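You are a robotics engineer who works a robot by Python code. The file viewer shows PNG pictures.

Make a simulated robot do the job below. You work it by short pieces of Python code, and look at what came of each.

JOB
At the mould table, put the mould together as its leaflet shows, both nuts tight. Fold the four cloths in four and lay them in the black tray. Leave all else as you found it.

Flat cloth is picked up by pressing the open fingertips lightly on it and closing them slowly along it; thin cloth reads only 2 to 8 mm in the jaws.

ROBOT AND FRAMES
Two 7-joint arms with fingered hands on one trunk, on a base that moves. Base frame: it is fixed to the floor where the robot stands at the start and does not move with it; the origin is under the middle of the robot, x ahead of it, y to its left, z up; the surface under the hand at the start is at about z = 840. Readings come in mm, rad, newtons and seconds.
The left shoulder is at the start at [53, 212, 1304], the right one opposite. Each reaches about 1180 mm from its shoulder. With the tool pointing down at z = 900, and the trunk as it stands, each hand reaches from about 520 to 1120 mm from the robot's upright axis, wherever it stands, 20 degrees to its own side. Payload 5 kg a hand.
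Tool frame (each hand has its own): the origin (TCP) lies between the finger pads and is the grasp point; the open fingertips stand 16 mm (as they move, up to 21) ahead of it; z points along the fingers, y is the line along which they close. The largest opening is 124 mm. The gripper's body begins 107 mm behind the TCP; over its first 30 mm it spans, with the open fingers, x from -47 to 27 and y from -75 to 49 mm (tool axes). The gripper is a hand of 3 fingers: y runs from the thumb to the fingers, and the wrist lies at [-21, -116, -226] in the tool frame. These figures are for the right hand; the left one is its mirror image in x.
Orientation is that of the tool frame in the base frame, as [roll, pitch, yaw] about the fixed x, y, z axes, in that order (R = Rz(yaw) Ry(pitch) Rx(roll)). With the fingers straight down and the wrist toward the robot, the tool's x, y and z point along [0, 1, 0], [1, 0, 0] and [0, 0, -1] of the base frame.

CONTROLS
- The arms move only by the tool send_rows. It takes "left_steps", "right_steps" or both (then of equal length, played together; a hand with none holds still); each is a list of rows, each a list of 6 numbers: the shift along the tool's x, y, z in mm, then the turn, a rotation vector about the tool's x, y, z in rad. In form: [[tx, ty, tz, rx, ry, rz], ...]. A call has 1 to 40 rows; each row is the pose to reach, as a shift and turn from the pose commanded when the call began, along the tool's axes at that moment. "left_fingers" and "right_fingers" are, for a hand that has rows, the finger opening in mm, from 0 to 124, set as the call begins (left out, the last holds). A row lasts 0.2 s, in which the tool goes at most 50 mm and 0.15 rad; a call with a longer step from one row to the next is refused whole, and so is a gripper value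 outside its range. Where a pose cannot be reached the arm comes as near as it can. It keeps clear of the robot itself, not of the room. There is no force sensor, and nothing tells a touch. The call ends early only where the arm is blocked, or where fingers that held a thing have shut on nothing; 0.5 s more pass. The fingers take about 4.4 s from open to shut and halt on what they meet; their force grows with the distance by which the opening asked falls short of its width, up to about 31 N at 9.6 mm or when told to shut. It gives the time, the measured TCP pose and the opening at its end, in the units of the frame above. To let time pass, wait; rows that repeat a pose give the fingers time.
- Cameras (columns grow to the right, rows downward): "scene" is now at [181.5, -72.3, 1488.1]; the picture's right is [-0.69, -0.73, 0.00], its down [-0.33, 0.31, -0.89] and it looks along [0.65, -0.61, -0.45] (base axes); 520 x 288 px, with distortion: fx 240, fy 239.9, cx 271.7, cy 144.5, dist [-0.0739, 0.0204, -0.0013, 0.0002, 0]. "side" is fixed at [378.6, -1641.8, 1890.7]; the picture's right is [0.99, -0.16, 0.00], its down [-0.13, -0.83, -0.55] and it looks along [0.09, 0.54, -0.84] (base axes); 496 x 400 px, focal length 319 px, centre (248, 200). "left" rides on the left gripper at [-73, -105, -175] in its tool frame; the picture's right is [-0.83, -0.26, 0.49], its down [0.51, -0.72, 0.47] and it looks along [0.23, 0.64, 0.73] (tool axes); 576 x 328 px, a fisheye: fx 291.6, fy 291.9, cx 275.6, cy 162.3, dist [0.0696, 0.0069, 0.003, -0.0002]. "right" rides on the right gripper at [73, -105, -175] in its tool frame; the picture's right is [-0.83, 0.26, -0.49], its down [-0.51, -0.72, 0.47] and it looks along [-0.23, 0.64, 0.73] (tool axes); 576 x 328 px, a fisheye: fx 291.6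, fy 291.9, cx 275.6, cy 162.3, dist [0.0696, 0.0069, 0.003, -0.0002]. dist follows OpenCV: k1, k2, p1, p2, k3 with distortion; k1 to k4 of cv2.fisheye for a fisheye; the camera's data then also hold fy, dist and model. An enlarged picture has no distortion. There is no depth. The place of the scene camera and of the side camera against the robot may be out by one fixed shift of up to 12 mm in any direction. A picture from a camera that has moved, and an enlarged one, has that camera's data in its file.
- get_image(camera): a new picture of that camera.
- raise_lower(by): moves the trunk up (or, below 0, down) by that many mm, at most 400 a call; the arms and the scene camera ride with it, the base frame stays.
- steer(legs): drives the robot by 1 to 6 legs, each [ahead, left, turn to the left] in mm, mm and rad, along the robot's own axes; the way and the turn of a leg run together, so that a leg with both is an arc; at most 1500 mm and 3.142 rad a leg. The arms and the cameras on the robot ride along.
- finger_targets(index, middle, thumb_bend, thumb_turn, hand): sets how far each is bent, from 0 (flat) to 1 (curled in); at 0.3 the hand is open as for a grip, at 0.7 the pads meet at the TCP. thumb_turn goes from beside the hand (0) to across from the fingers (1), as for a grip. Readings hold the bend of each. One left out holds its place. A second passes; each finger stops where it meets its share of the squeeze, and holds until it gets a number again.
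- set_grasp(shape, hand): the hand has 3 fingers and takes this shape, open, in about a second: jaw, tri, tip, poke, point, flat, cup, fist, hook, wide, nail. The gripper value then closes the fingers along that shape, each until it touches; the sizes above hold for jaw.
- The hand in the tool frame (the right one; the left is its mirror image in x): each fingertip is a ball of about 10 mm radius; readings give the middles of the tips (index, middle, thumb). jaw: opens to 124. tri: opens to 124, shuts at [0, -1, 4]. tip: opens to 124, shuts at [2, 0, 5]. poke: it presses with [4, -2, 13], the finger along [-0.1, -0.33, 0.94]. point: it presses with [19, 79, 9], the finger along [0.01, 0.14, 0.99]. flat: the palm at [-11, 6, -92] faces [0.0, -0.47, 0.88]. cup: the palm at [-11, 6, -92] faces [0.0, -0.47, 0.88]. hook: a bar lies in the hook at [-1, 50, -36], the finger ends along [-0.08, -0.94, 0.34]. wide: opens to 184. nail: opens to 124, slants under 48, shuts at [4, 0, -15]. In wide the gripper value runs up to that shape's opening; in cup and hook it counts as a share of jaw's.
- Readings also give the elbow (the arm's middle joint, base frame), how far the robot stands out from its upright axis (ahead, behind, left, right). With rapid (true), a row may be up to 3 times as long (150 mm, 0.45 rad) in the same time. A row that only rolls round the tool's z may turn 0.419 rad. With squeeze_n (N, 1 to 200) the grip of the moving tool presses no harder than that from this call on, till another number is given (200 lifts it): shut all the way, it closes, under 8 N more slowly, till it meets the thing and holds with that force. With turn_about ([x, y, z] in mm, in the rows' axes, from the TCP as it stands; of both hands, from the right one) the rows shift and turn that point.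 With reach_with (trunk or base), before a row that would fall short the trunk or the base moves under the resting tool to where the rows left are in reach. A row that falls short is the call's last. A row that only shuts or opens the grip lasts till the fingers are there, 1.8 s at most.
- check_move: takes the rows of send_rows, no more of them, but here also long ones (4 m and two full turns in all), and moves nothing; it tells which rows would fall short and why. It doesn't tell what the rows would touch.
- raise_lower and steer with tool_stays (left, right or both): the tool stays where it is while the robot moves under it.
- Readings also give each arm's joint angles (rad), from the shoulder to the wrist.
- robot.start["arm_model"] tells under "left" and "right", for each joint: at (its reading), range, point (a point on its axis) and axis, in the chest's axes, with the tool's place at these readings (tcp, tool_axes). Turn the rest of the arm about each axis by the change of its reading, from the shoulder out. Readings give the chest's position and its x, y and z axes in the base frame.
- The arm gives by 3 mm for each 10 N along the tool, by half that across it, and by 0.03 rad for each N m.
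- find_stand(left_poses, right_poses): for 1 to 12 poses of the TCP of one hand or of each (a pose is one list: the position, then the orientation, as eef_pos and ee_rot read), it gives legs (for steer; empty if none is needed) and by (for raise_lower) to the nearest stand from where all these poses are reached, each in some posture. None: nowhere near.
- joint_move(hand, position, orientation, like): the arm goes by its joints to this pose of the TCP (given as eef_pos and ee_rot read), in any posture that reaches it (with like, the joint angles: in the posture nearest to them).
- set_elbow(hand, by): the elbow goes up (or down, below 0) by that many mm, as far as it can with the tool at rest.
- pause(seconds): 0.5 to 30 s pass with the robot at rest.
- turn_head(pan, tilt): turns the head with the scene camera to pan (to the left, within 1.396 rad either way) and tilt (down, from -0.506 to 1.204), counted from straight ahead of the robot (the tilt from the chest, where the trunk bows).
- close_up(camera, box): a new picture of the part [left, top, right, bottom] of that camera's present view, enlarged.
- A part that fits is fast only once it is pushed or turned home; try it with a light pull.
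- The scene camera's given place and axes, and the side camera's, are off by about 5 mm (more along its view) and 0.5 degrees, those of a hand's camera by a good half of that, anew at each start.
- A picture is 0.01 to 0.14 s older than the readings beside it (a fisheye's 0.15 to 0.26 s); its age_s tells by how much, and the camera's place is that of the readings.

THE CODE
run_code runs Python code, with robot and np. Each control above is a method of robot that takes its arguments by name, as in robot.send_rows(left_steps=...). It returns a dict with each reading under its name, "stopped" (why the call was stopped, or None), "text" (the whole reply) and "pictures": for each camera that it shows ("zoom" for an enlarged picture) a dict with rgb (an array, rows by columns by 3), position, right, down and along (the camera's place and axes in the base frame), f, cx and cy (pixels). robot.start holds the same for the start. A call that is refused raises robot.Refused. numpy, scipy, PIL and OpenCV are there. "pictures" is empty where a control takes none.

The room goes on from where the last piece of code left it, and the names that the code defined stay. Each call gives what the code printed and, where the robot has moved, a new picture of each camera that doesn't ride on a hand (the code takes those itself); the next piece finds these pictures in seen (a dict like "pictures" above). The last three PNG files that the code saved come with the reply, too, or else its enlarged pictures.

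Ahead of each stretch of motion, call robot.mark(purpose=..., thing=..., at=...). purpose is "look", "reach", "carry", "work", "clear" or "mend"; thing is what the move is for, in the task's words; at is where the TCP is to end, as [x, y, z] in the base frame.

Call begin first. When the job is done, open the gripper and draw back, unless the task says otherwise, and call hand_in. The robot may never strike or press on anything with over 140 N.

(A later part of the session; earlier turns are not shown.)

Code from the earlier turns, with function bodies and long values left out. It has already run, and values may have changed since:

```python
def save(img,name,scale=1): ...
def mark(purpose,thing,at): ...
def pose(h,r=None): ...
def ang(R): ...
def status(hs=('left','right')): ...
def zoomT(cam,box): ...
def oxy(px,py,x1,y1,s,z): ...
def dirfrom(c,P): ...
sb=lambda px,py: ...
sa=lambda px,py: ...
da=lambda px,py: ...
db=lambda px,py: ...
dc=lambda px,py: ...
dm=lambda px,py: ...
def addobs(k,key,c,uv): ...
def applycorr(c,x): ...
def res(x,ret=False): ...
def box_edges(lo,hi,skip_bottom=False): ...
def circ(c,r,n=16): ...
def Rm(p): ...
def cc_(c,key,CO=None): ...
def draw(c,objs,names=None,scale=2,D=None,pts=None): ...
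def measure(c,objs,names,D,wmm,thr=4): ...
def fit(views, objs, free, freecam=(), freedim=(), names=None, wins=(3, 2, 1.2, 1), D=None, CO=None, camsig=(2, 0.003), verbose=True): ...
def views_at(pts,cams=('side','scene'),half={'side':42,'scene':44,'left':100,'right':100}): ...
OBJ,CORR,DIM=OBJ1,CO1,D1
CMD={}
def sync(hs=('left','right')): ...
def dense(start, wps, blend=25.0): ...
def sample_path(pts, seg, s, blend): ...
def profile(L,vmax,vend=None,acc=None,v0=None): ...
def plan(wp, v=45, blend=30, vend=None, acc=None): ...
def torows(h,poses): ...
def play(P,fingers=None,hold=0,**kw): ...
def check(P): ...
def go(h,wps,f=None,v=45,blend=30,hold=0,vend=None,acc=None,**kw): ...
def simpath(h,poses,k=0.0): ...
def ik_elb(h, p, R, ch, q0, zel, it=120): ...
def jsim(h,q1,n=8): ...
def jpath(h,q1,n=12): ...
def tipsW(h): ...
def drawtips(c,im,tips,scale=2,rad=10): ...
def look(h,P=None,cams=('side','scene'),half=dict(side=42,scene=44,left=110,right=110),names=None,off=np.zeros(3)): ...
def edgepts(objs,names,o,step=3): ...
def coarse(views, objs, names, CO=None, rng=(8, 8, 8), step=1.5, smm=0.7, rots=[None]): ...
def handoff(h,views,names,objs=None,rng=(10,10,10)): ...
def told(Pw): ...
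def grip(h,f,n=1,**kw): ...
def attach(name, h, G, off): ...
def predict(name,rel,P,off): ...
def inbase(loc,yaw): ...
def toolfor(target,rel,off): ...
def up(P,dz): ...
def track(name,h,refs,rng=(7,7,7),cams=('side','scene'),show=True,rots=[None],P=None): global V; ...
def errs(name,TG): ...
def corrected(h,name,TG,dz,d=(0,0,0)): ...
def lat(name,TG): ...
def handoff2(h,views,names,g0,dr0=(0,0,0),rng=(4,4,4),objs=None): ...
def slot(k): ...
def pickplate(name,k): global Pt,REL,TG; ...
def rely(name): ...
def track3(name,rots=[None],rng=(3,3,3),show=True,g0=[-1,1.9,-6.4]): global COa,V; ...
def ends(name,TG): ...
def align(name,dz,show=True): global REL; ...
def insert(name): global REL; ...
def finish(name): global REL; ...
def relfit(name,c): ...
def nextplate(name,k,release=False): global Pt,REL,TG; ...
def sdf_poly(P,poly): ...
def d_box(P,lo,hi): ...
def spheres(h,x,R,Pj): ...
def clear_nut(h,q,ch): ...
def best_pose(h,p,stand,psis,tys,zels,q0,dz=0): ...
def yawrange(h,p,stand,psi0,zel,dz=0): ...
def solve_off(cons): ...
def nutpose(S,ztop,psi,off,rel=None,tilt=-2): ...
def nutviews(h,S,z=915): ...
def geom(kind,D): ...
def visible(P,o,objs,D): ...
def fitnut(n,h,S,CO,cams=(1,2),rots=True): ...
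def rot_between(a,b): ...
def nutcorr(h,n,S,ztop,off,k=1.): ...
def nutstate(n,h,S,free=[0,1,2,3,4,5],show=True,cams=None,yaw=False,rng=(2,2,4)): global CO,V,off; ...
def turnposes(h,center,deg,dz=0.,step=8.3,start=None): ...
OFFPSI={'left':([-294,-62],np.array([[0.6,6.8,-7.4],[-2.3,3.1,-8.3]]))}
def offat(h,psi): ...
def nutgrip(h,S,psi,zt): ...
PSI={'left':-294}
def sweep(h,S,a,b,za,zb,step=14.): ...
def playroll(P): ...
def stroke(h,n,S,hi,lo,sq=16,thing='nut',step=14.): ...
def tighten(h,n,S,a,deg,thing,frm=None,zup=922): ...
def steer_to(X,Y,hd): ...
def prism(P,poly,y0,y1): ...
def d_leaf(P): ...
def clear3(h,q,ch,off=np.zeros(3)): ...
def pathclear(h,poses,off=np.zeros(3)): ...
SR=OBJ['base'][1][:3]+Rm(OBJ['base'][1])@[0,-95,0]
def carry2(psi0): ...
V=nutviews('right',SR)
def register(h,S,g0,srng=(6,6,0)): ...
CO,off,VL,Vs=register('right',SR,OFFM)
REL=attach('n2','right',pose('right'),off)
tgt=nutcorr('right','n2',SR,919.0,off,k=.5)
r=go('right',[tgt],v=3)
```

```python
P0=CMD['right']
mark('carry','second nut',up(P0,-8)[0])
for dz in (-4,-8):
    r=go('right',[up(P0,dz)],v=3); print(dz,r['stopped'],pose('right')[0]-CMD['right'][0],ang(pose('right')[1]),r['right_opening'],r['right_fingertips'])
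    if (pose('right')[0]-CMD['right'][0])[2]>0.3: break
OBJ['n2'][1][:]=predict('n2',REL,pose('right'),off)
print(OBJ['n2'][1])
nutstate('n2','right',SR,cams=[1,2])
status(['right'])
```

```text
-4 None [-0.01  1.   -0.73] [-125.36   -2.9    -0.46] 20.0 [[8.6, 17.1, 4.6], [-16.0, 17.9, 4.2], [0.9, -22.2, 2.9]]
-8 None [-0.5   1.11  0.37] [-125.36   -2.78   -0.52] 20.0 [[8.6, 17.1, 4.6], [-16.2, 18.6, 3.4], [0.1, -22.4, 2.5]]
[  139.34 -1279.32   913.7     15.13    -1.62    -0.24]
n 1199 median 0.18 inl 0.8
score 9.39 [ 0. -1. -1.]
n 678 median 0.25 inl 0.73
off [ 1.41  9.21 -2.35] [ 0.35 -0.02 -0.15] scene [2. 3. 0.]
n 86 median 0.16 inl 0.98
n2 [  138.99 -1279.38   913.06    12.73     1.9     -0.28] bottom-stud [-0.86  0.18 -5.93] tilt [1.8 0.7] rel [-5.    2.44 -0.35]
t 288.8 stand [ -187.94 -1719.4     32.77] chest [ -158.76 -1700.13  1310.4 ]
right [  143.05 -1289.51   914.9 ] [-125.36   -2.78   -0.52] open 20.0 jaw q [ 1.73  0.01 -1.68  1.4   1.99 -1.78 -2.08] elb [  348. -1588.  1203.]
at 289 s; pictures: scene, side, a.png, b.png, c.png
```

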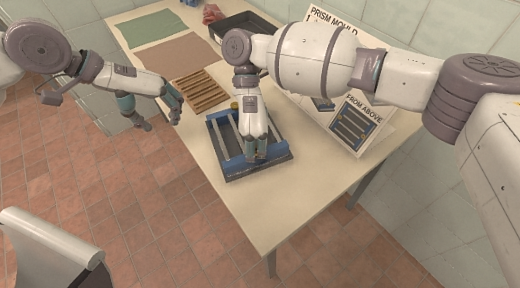

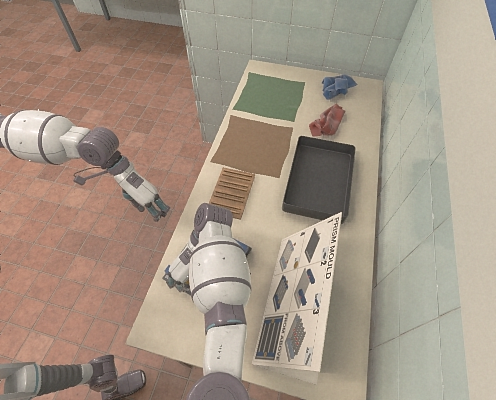

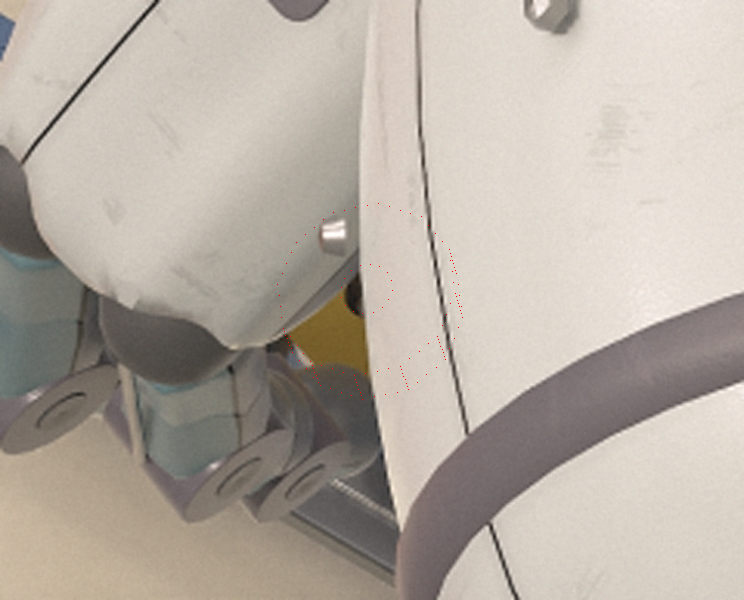

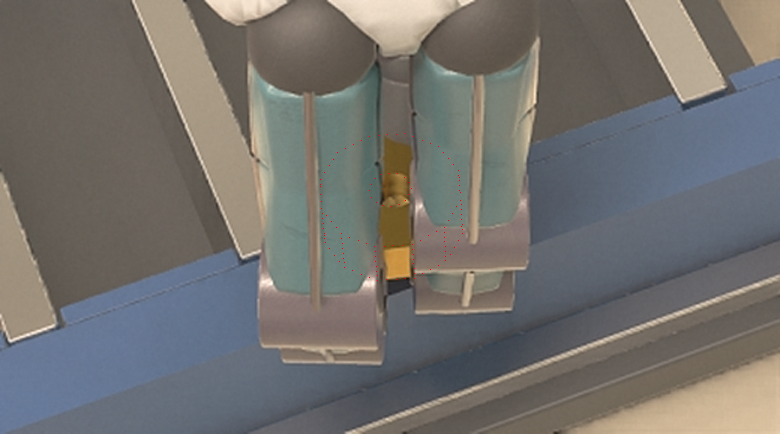

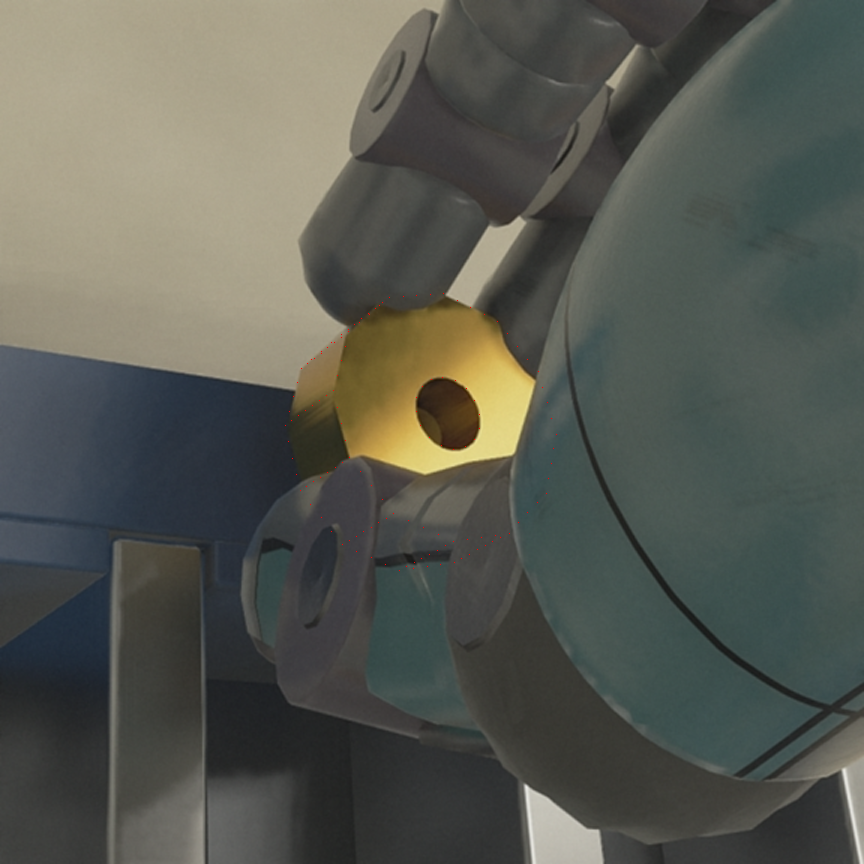

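```python
print(OFFPSI,PSI)
cen=np.array(SR[:2])-[1.2,9.1]-[0,1.1]
TP=turnposes('right',cen,-205,dz=-0.9)
print(len(TP)); print(check({'right':TP})['text'][:600])
print(pathclear('right',TP,off))
```

```text
{'left': ([-294, -62], array([[ 0.6,  6.8, -7.4],
       [-2.3,  3.1, -8.3]]))} {'left': -100}
27
every row is in reach
right fingertips at the last pose, as now bent (base frame): [[259.0, -1277.0, 910.0], [264.0, -1301.0, 910.0], [221.0, -1289.0, 909.0]]
([(174, 322), (165, 315), (155, 307), (146, 298), (139, 290), (134, 283), (130, 275), (128, 269), (129, 262), (134, 257), (139, 252), (146, 247), (155, 243), (164, 241), (174, 240), (182, 241), (190, 244), (196, 248), (201, 253), (205, 260), (208, 267), (209, 275), (209, 285), (210, 295), (210, 307), (203, 318), (199, 325)], np.float64(0.0), array([  349., -1674.,  1080.]))
at 289 s; pictures: scene, side
```

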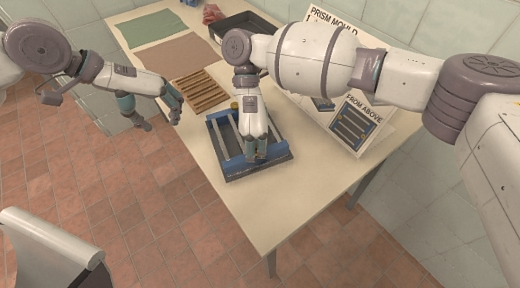

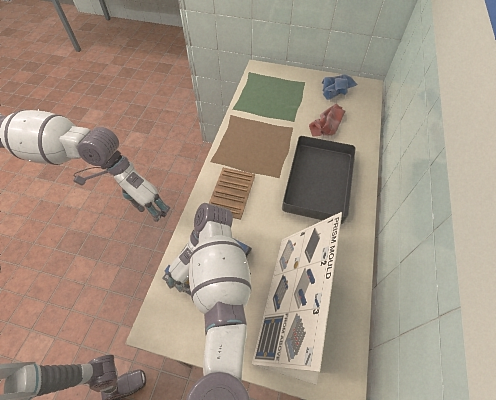

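```python
TP=turnposes('right',cen,-100,dz=-0.7)
mark('work','second nut',TP[-1][0])
r=play({'right':TP}); print(r['stopped'],pose('right')[0]-CMD['right'][0],ang(pose('right')[1]),r['right_opening'],r['right_fingertips'])
OBJ['n2'][1][:]=[SR[0],SR[1],912.8,OBJ['n2'][1][3]-100,0,0]
nutstate('n2','right',SR,yaw=True)
status(['right'])
```

```text
None [-0.59  3.44 -0.83] [135.01  -2.5   -0.8 ] 20.4 [[8.0, 16.0, 4.8], [-16.1, 19.4, 4.9], [0.5, -19.9, 3.0]]
n 1110 median 0.18 inl 0.78
score 7.97 [0. 0. 0.]
n 1275 median 0.3 inl 0.64
off [ 2.21  7.89 -2.17] [-0.08  0.1   0.73] scene [2. 3. 0.]
n 105 median 0.12 inl 0.96
n2 [  139.51 -1280.21   912.98   -87.34     1.02     0.75] bottom-stud [ 0.17 -0.29 -6.01] tilt [-0.7 -1.1] rel [-3.32  1.65 -2.04]
t 292.0 stand [ -187.85 -1719.36    32.77] chest [ -158.44 -1698.9   1309.3 ]
right [  136.07 -1291.53   913.  ] [135.01  -2.5   -0.8 ] open 20.4 jaw q [ 1.76  0.41 -1.74  1.91  1.55 -0.73 -0.36] elb [  431. -1758.  1217.]
at 292 s; pictures: scene, side, a.png, b.png, c.png
```

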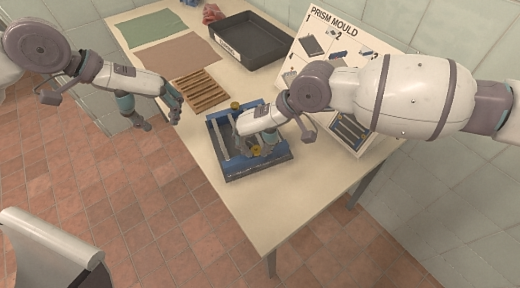

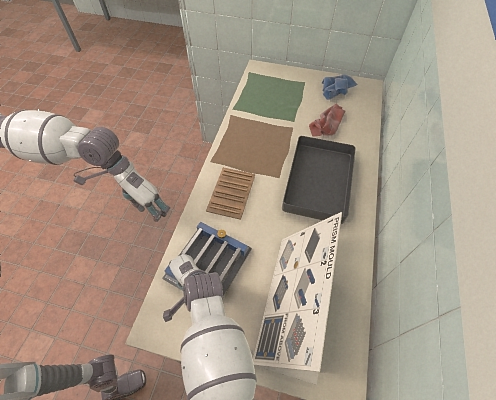

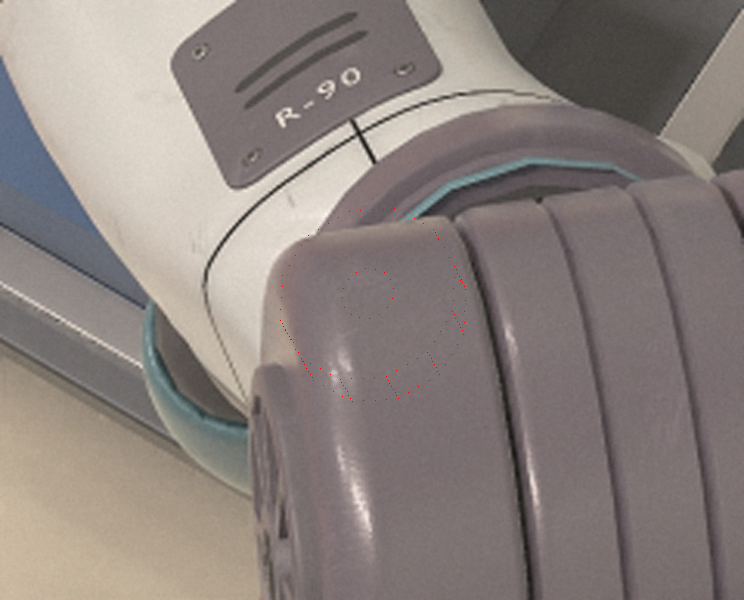

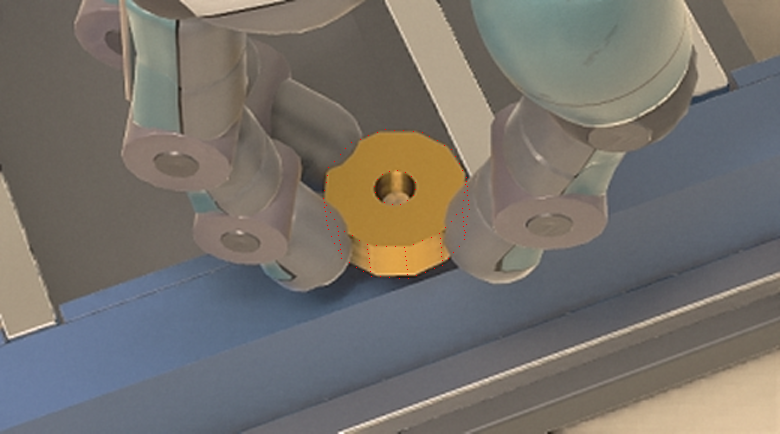

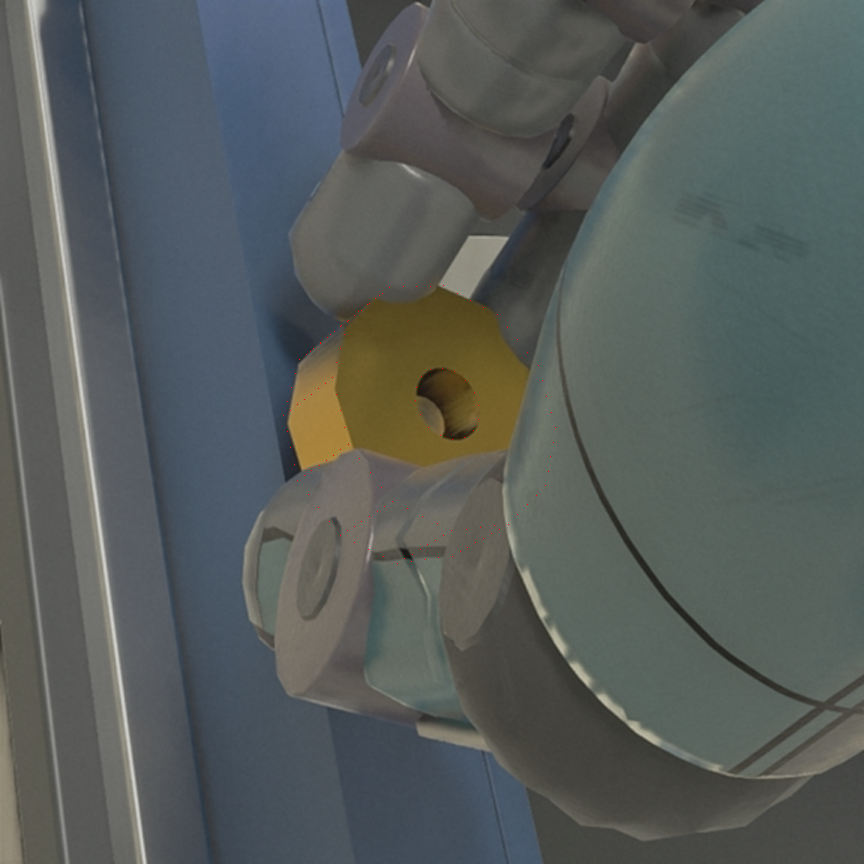

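```python
OFFPSI['right']=([135,235],np.array([[2.2,7.9,-2.3],[1.2,9.1,-2.9]]))
cen=np.array(SR[:2])-[2.4,7.6]-[0,1.0]
st=(CMD['right'][0]+[-.3,2.0,0],CMD['right'][1])
TP=turnposes('right',cen,-100,dz=-0.6,start=st)
print(check({'right':TP})['text'][:100])
mark('work','second nut',TP[-1][0])
r=play({'right':TP}); print(r['stopped'],pose('right')[0]-CMD['right'][0],ang(pose('right')[1]),r['right_opening'],r['right_fingertips'])
OBJ['n2'][1][:]=[SR[0],SR[1],912.5,OBJ['n2'][1][3]-100,0,0]
nutstate('n2','right',SR,yaw=True)
status(['right'])
```

```text
every row is in reach
right fingertips at the last pose, as now bent (base frame): [[258.0, -1275.0,
None [2.03 3.37 0.47] [35.02 -2.78 -0.29] 20.2 [[8.0, 18.5, 5.3], [-15.9, 18.6, 4.0], [0.7, -19.5, 2.7]]
n 481 median 0.33 inl 0.66
score 9.45 [0. 2. 0.]
n 1549 median 0.26 inl 0.73
off [ 1.96  6.59 -3.62] [0.49 0.59 0.5 ] scene [2. 3. 0.]
n 102 median 0.17 inl 0.95
n2 [  139.83 -1280.12   912.13  -196.71     0.8      1.72] bottom-stud [ 0.4  -0.81 -6.87] tilt [-0.3  1.9] rel [-4.56  0.85 -1.98]
t 295.2 stand [ -187.85 -1719.36    32.77] chest [ -157.99 -1698.92  1309.6 ]
right [  134.64 -1283.41   913.7 ] [35.02 -2.78 -0.29] open 20.2 jaw q [ 1.44  0.18 -1.56  2.08  0.4  -1.86  1.65] elb [  353. -1684.  1077.]
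at 295 s; pictures: scene, side, a.png, b.png, c.png
```

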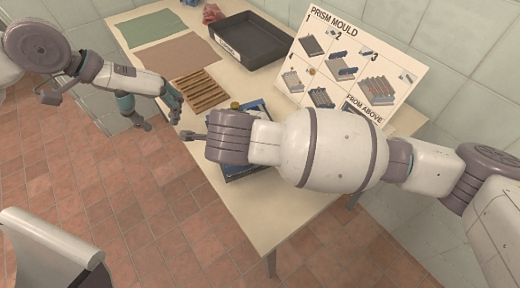

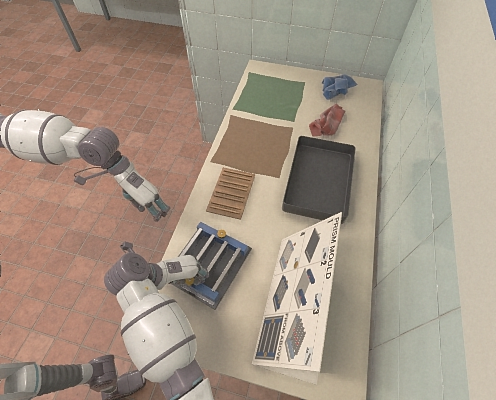

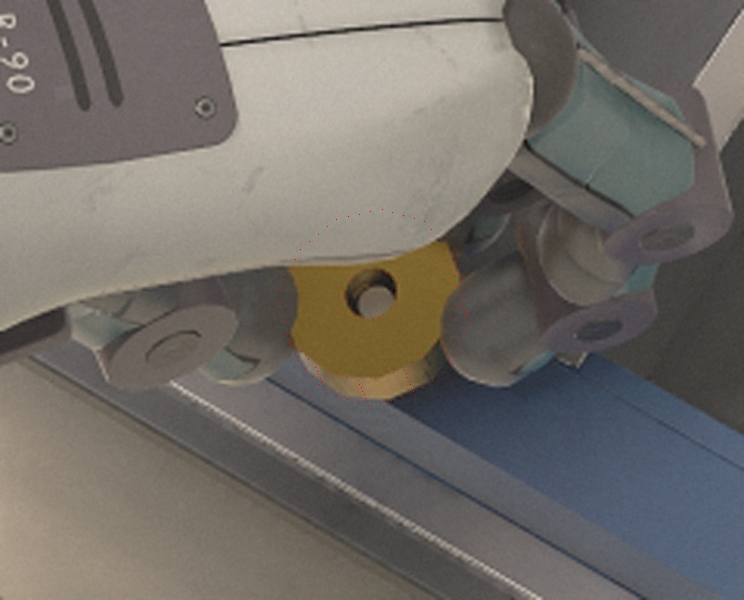

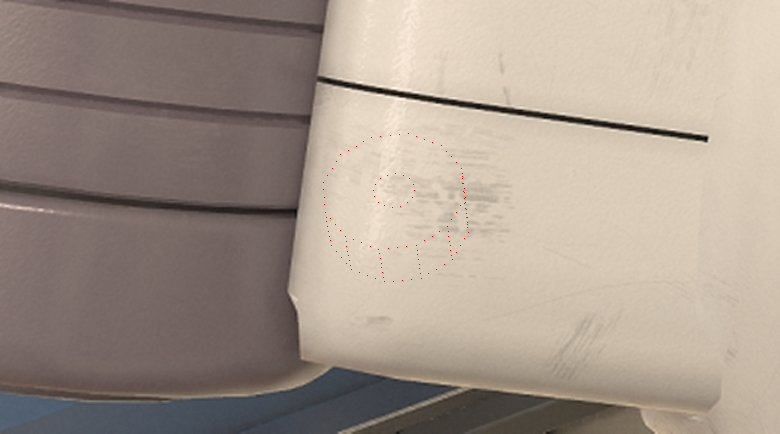

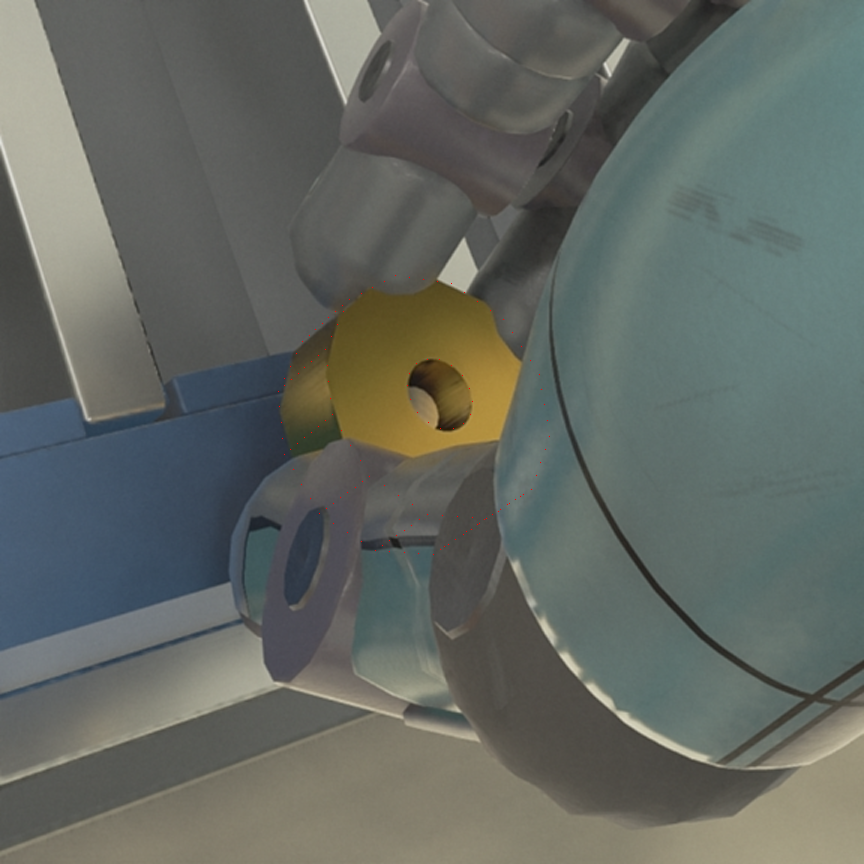

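```python
OFFPSI['right']=([35,135,235],np.array([[2.6,8.3,-3.4],[2.0,9.3,-3.0],[1.2,10.0,-3.4]]))
PSI['right']=35
OBJ['n2'][1][:2]=SR[:2]; OBJ['n2'][1][4:]=0
print(nutgrip('right',SR,35,911.1)[0],CMD['right'][0])
TURN2=200
stroke('right','n2',SR,250,35,sq=16,thing='second nut'); TURN2+=215
nutstate('n2','right',SR,yaw=True,free=[0,1,2,3],cams=[0,2])
status(['right'])
```

```text
[  136.04 -1285.42   914.5 ] [  132.61 -1286.78   913.23]
t 307.0 err open [-0.28  1.42 -0.63] shut [ 0.26  1.44 -0.73] end [ 2.16  1.62 -0.83] psi [34.67 -1.7   0.11] open 19.7 16.1 [[9.0, 16.8, 4.9], [-16.5, 16.2, 4.9], [0.1, -23.2, 3.0]] q [ 1.46  0.19 -1.57  2.08  0.44 -1.84  1.68]
n 599 median 0.3 inl 0.66
score 9.58 [0. 3. 0.]
n 1603 median 0.25 inl 0.74
off [ 1.84  6.1  -3.79] [0.43 0.62 0.47] scene [2. 4. 0.]
n 93 median 0.19 inl 1.0
n2 [  139.66 -1280.01   911.5   -398.69     0.       0.  ] bottom-stud [ 0.18 -0.3  -7.5 ] tilt [0. 0.] rel [-1.68 -1.55 -2.54]
t 307.0 stand [ -187.81 -1719.46    32.77] chest [ -157.8  -1699.59  1309.9 ]
right [  138.2  -1283.79   912.8 ] [34.67 -1.7   0.11] open 16.1 jaw q [ 1.46  0.19 -1.57  2.08  0.44 -1.84  1.68] elb [  359. -1685.  1087.]
at 307 s; pictures: scene, side, a.png, b.png, c.png
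```

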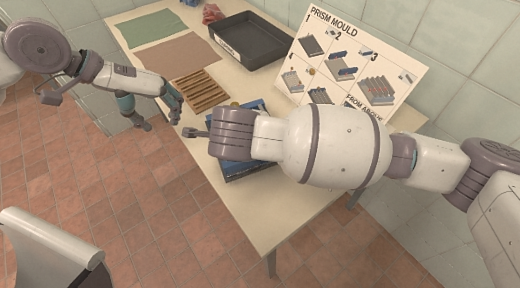

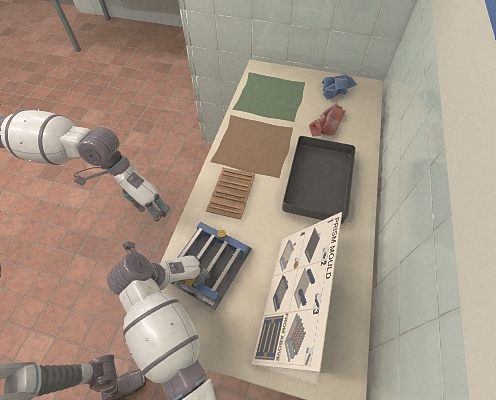

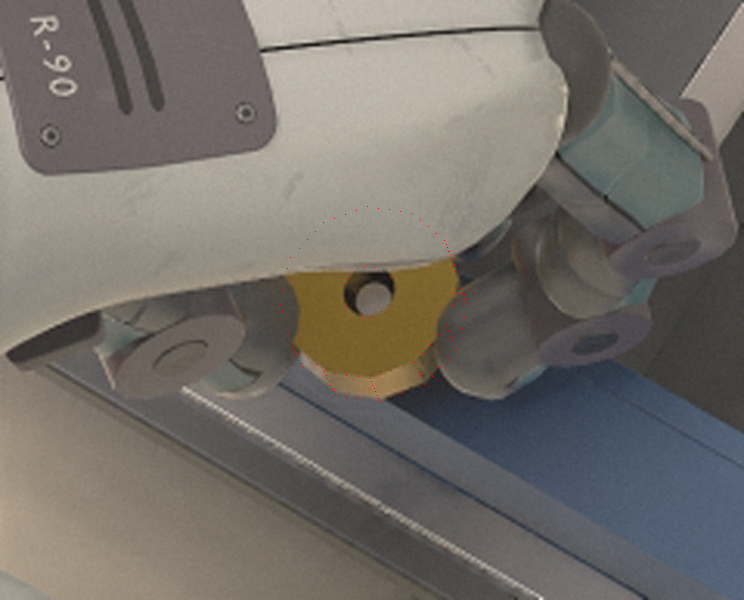

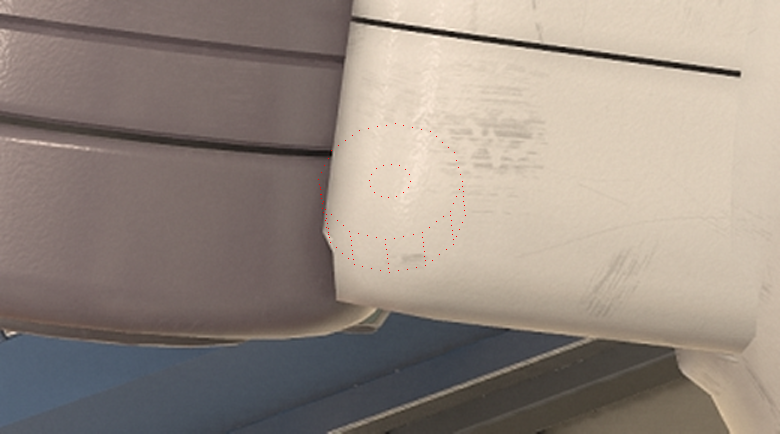

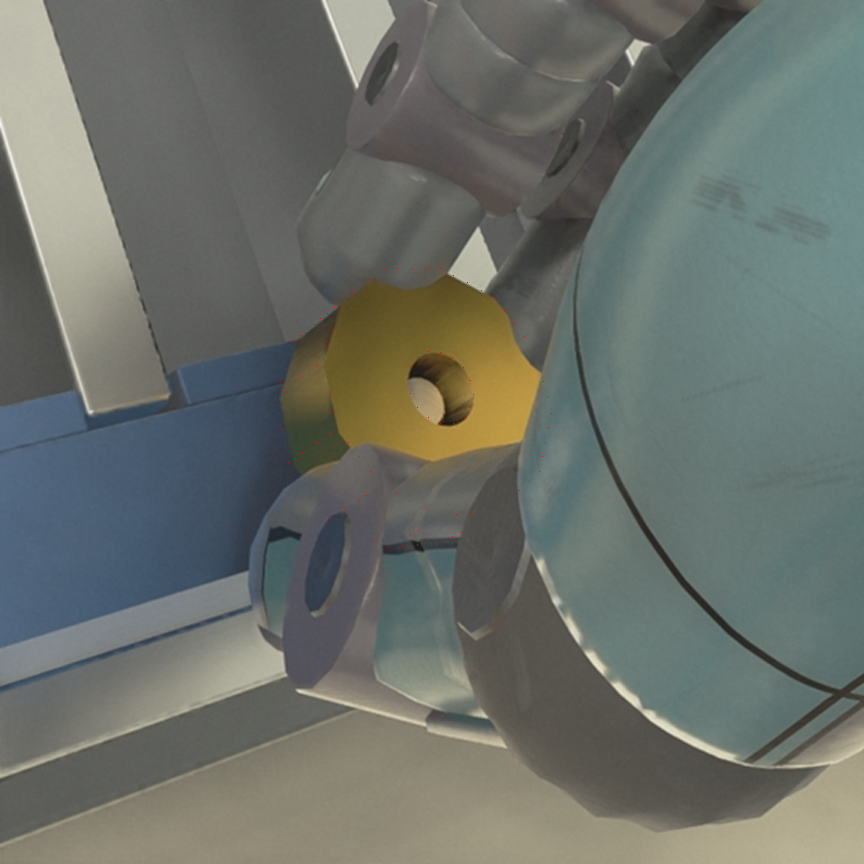

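```python
OFFPSI['right']=([35,135,235],np.array([[2.2,7.6,-4.0],[2.0,9.1,-3.2],[1.0,10.2,-3.4]]))
OBJ['n2'][1][:2]=SR[:2]
for i in range(3):
    stroke('right','n2',SR,250,35,sq=16,thing='second nut'); TURN2+=215
nutstate('n2','right',SR,yaw=True,free=[0,1,2,3],cams=[0,2])
print(TURN2)
```

```text
t 318.9 err open [-0.19  0.98 -0.7 ] shut [-0.    1.29 -0.7 ] end [ 1.82  1.28 -1.5 ] psi [34.67 -1.52  0.23] open 18.3 16.7 [[9.1, 17.0, 5.1], [-16.7, 14.5, 4.6], [-0.2, -23.8, 3.6]] q [ 1.47  0.19 -1.57  2.08  0.45 -1.83  1.68]
t 330.5 err open [-0.06  0.93 -1.  ] shut [ 0.09  0.34 -0.4 ] end [ 2.28  1.71 -1.61] psi [34.56 -1.58  0.34] open 15.3 16.7 [[9.4, 14.4, 4.9], [-15.4, 14.9, 5.0], [-0.3, -24.4, 2.7]] q [ 1.46  0.19 -1.57  2.08  0.44 -1.83  1.68]
t 342.2 err open [-0.03  1.6  -1.11] shut [ 0.13  1.24 -0.81] end [ 1.89  1.86 -1.81] psi [34.67 -1.18  0.52] open 19.0 18.2 [[8.6, 14.4, 5.2], [-16.2, 15.8, 4.9], [0.8, -24.0, 3.3]] q [ 1.47  0.19 -1.57  2.07  0.45 -1.83  1.68]
n 611 median 0.36 inl 0.66
score 7.91 [ 3.  3. -1.]
n 1575 median 0.26 inl 0.73
off [ 1.69  6.32 -3.92] [0.44 0.51 1.7 ] scene [2. 3. 0.]
n 87 median 0.18 inl 1.0
n2 [  139.71 -1279.97   909.26 -1035.42     0.       0.  ] bottom-stud [ 0.23 -0.26 -9.74] tilt [-0.  0.] rel [-2.62 -2.14 -3.25]
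1060
at 342 s; pictures: scene, side, a.png, b.png, c.png
```

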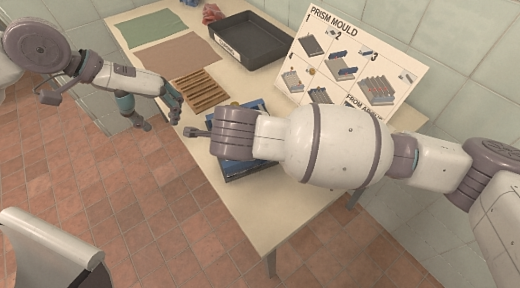

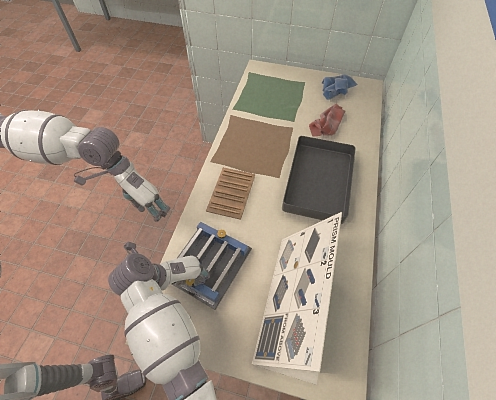

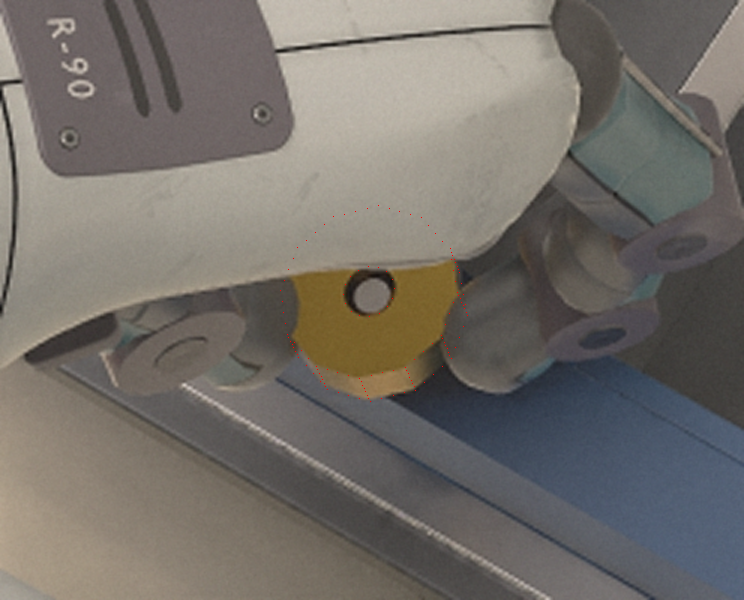

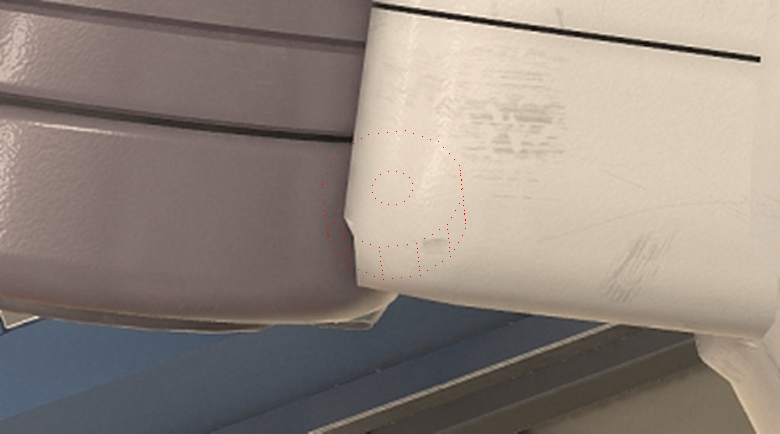

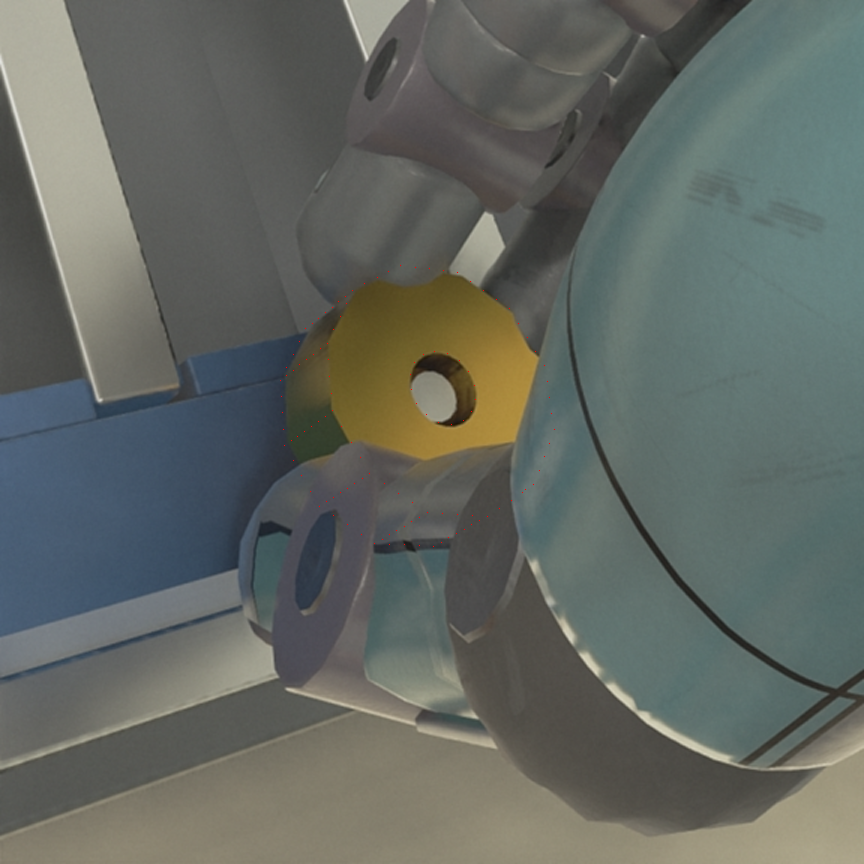

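```python
OFFPSI['right']=([35,135,235],np.array([[2.2,7.6,-5.0],[2.0,9.1,-3.9],[1.0,10.2,-4.0]]))
OBJ['n2'][1][:2]=SR[:2]; PITCH=1.25
stroke('right','n2',SR,250,35,sq=16,thing='second nut'); TURN2+=215
nutstate('n2','right',SR,yaw=True,free=[0,1,2,3],cams=[0,2])
print(TURN2)
```

```text
t 353.9 err open [-0.11  1.79 -1.06] shut [ 0.47  1.72 -0.86] end [ 1.49  1.02 -1.82] psi [34.79 -1.29  0.4 ] open 20.2 18.5 [[8.0, 16.5, 5.2], [-15.4, 15.1, 4.4], [0.9, -23.6, 3.3]] q [ 1.46  0.19 -1.56  2.08  0.44 -1.83  1.67]
n 620 median 0.37 inl 0.6
score 7.11 [ 4.  3. -1.]
n 1567 median 0.28 inl 0.74
off [ 1.9   6.08 -3.78] [0.49 0.51 2.16] scene [3. 3. 0.]
n 88 median 0.17 inl 0.97
n2 [  139.9  -1279.99   908.47 -1255.66     0.       0.  ] bottom-stud [  0.42  -0.29 -10.53] tilt [0. 0.] rel [-1.99 -1.27 -1.6 ]
1275
at 354 s; pictures: scene, side, a.png, b.png, c.png
```

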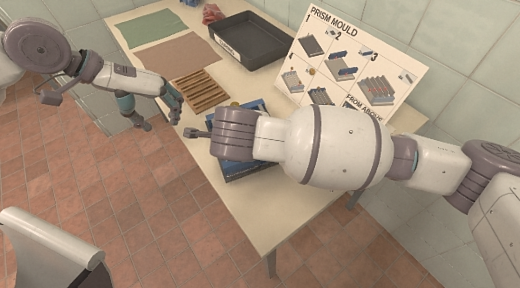

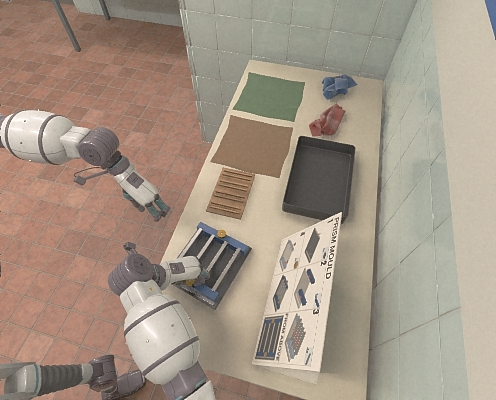

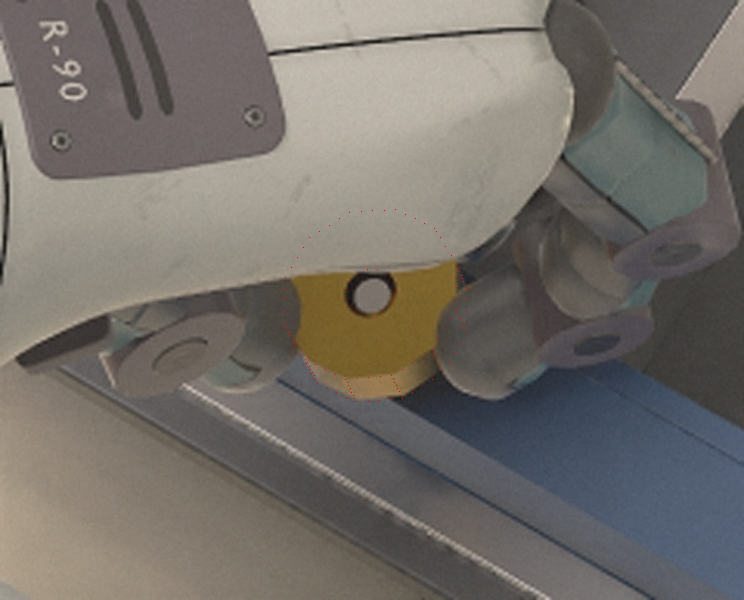

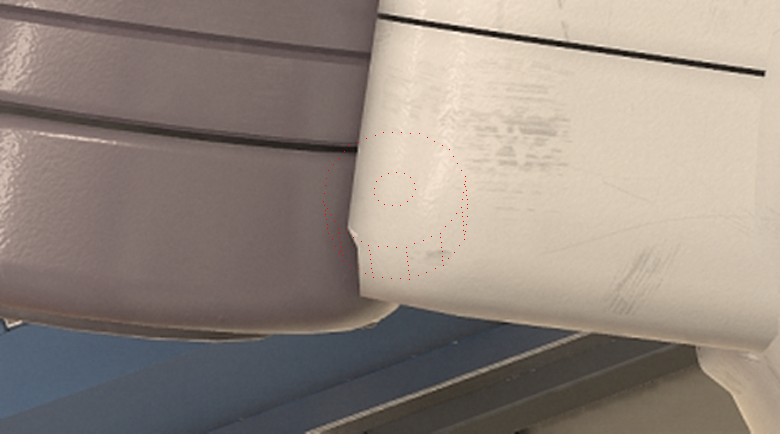

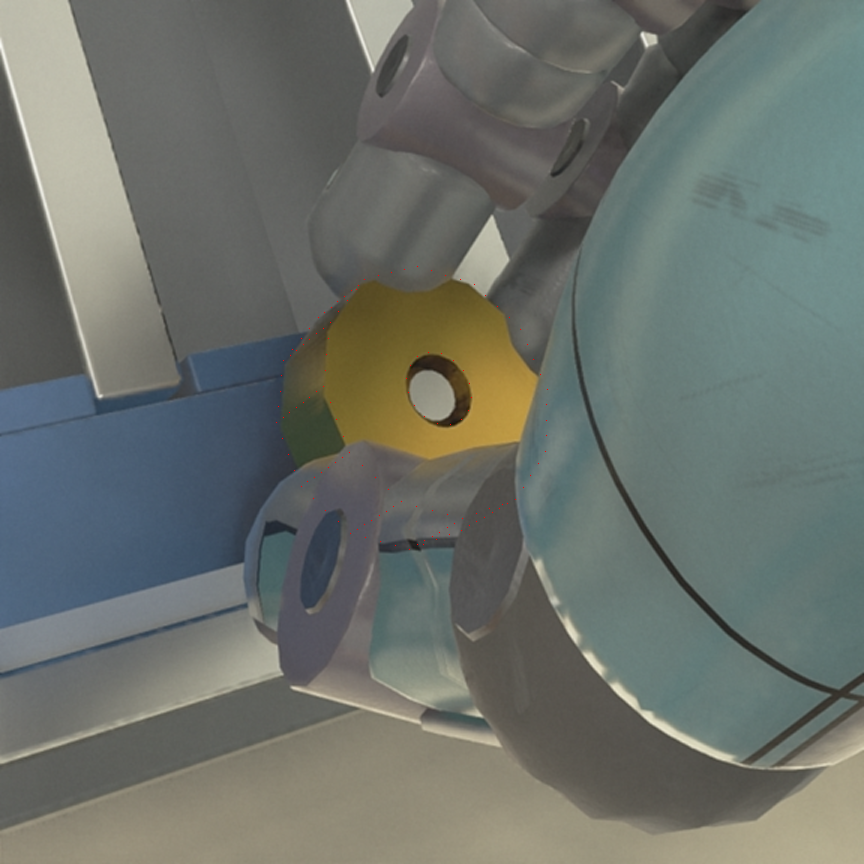

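```python
OBJ['n2'][1][:2]=SR[:2]
stroke('right','n2',SR,250,120,sq=200,thing='second nut',step=10); TURN2+=130
nutstate('n2','right',SR,yaw=True,free=[0,1,2,3],cams=[1,2])
print(TURN2)
```

```text
t 365.1 err open [ 0.08  1.11 -1.47] shut [ 0.2   0.83 -1.37] end [ 0.7   2.87 -2.89] psi [119.88  -1.58   0.  ] open 15.7 14.6 [[9.1, 14.3, 5.3], [-15.2, 13.7, 5.7], [0.5, -24.5, 3.0]] q [ 1.78  0.4  -1.78  1.97  1.24 -0.71  0.13]
n 1114 median 0.19 inl 0.77
score 8.08 [0. 1. 0.]
n 1196 median 0.27 inl 0.73
off [ 1.77  7.17 -2.32] [-0.04  0.38  0.15] scene [3. 2. 0.]
n 101 median 0.14 inl 0.99
n2 [  139.55 -1279.96   908.32 -1385.16     0.       0.  ] bottom-stud [  0.07  -0.25 -10.68] tilt [0. 0.] rel [-1.58 -1.78 -2.49]
1405
at 365 s; pictures: scene, side, a.png, b.png, c.png
```

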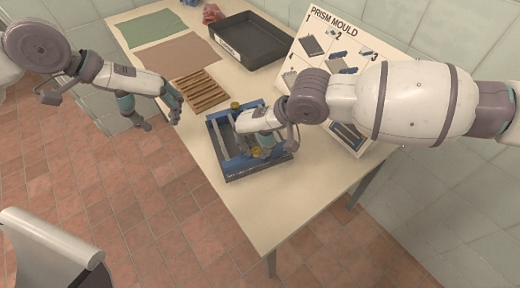

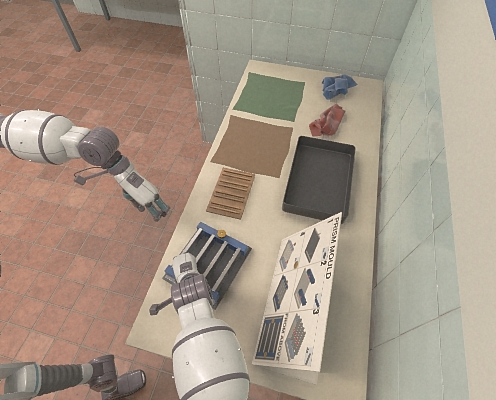

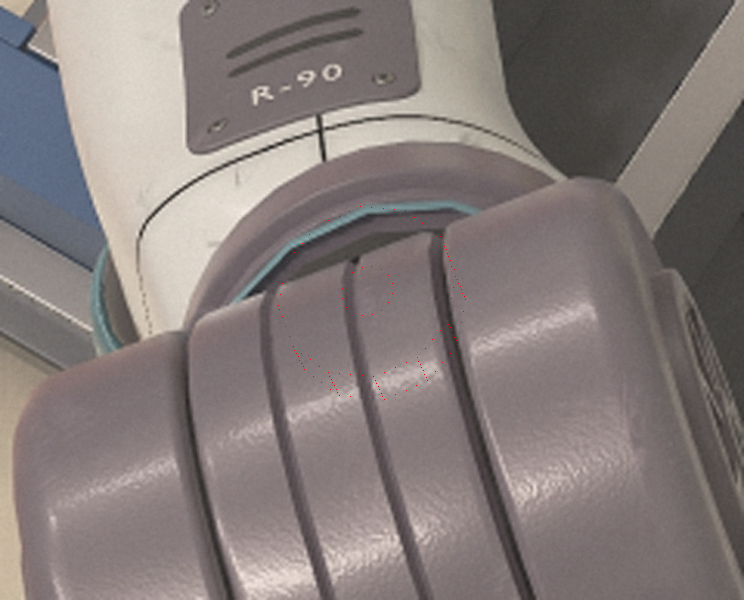

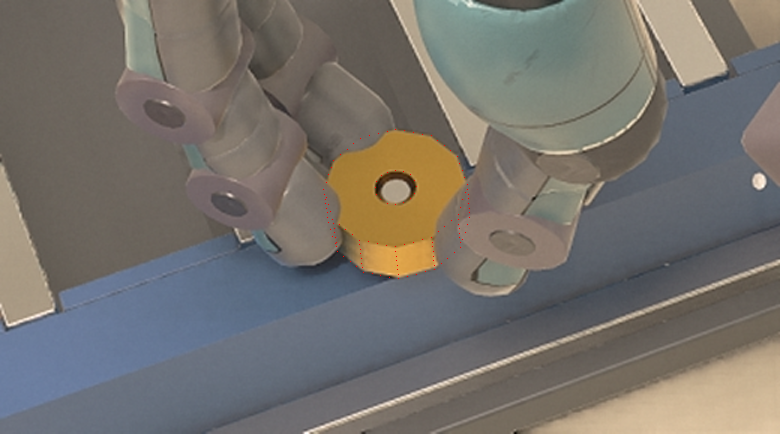

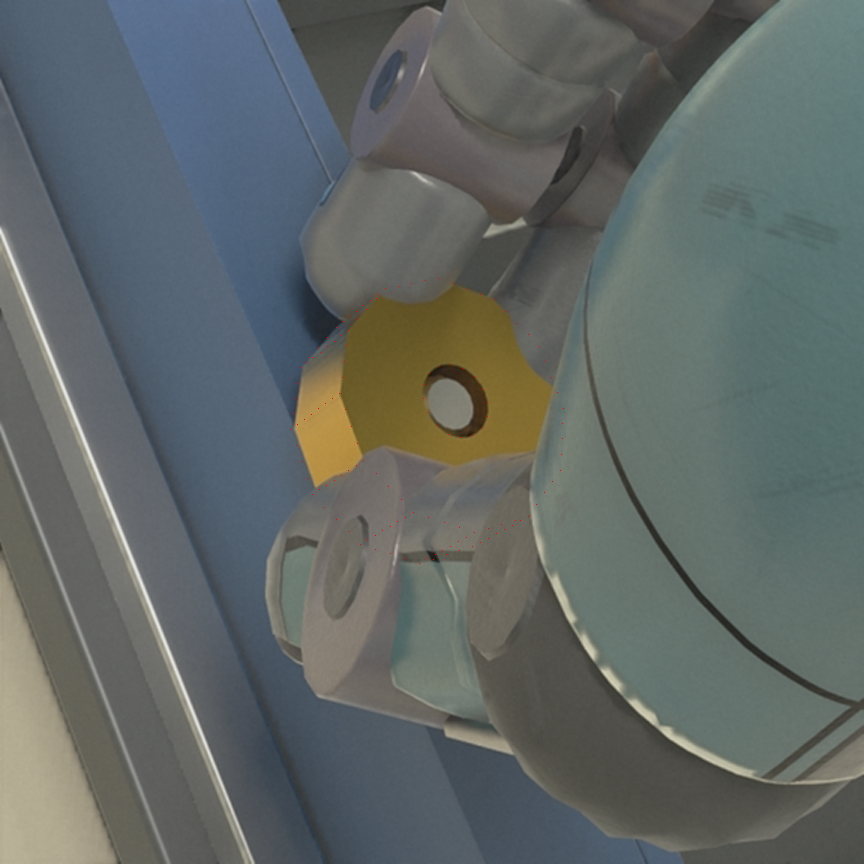

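```python
def nutyaw(n,h,S,guess):
    global V
    V=nutviews(h,S,OBJ[n][1][2]-5); OBJ[n][1][3]=guess
    Vv=[V[1]]
    s,g,ro=coarse(Vv,OBJ,[n],CO,(0,0,0),step=.7,smm=.4,rots=[np.array([y,0,0]) for y in np.arange(-6,24,2.)])
    OBJ[n][1][3:]+=ro
    ob,_,_=fit(Vv,OBJ,{n:[3]},names=[n],wins=(1.2,.8,.5),CO=CO); OBJ[n]=ob[n]
    return OBJ[n][1][3]
def turnmore(h,n,S,deg,step=5):
    zt=OBJ[n][1][2]-0.6; y0=OBJ[n][1][3]
    mark('work','second nut',nutgrip(h,S,PSI[h]-deg,zt)[0])
    r=play({h:sweep(h,S,PSI[h],PSI[h]-deg,zt,zt,step=step)}); PSI[h]-=deg
    y=nutyaw(n,h,S,y0-deg)
    print('psi',ang(pose(h)[1]),'err',pose(h)[0]-CMD[h][0],'nut turned',round(y0-y,1),r[h+'_opening'],r[h+'_fingertips'],r['stopped'])
    return y0-y
d=turnmore('right','n2',SR,22)
if d>18: d=turnmore('right','n2',SR,22)
for i,(k,c) in enumerate(V[1:]): save(draw(cc_(c,k,CO),OBJ,names=['n2'],scale=1.5),'abc'[i]+'.png')
```

```text
n 47 median 0.17 inl 0.91
psi [97.52 -1.41  0.23] err [ 0.44  3.   -3.53] nut turned -1.6 14.8 [[6.3, 15.3, 5.5], [-16.6, 14.3, 5.6], [0.5, -24.1, 2.9]] None
at 366 s; pictures: scene, side, a.png, b.png
```

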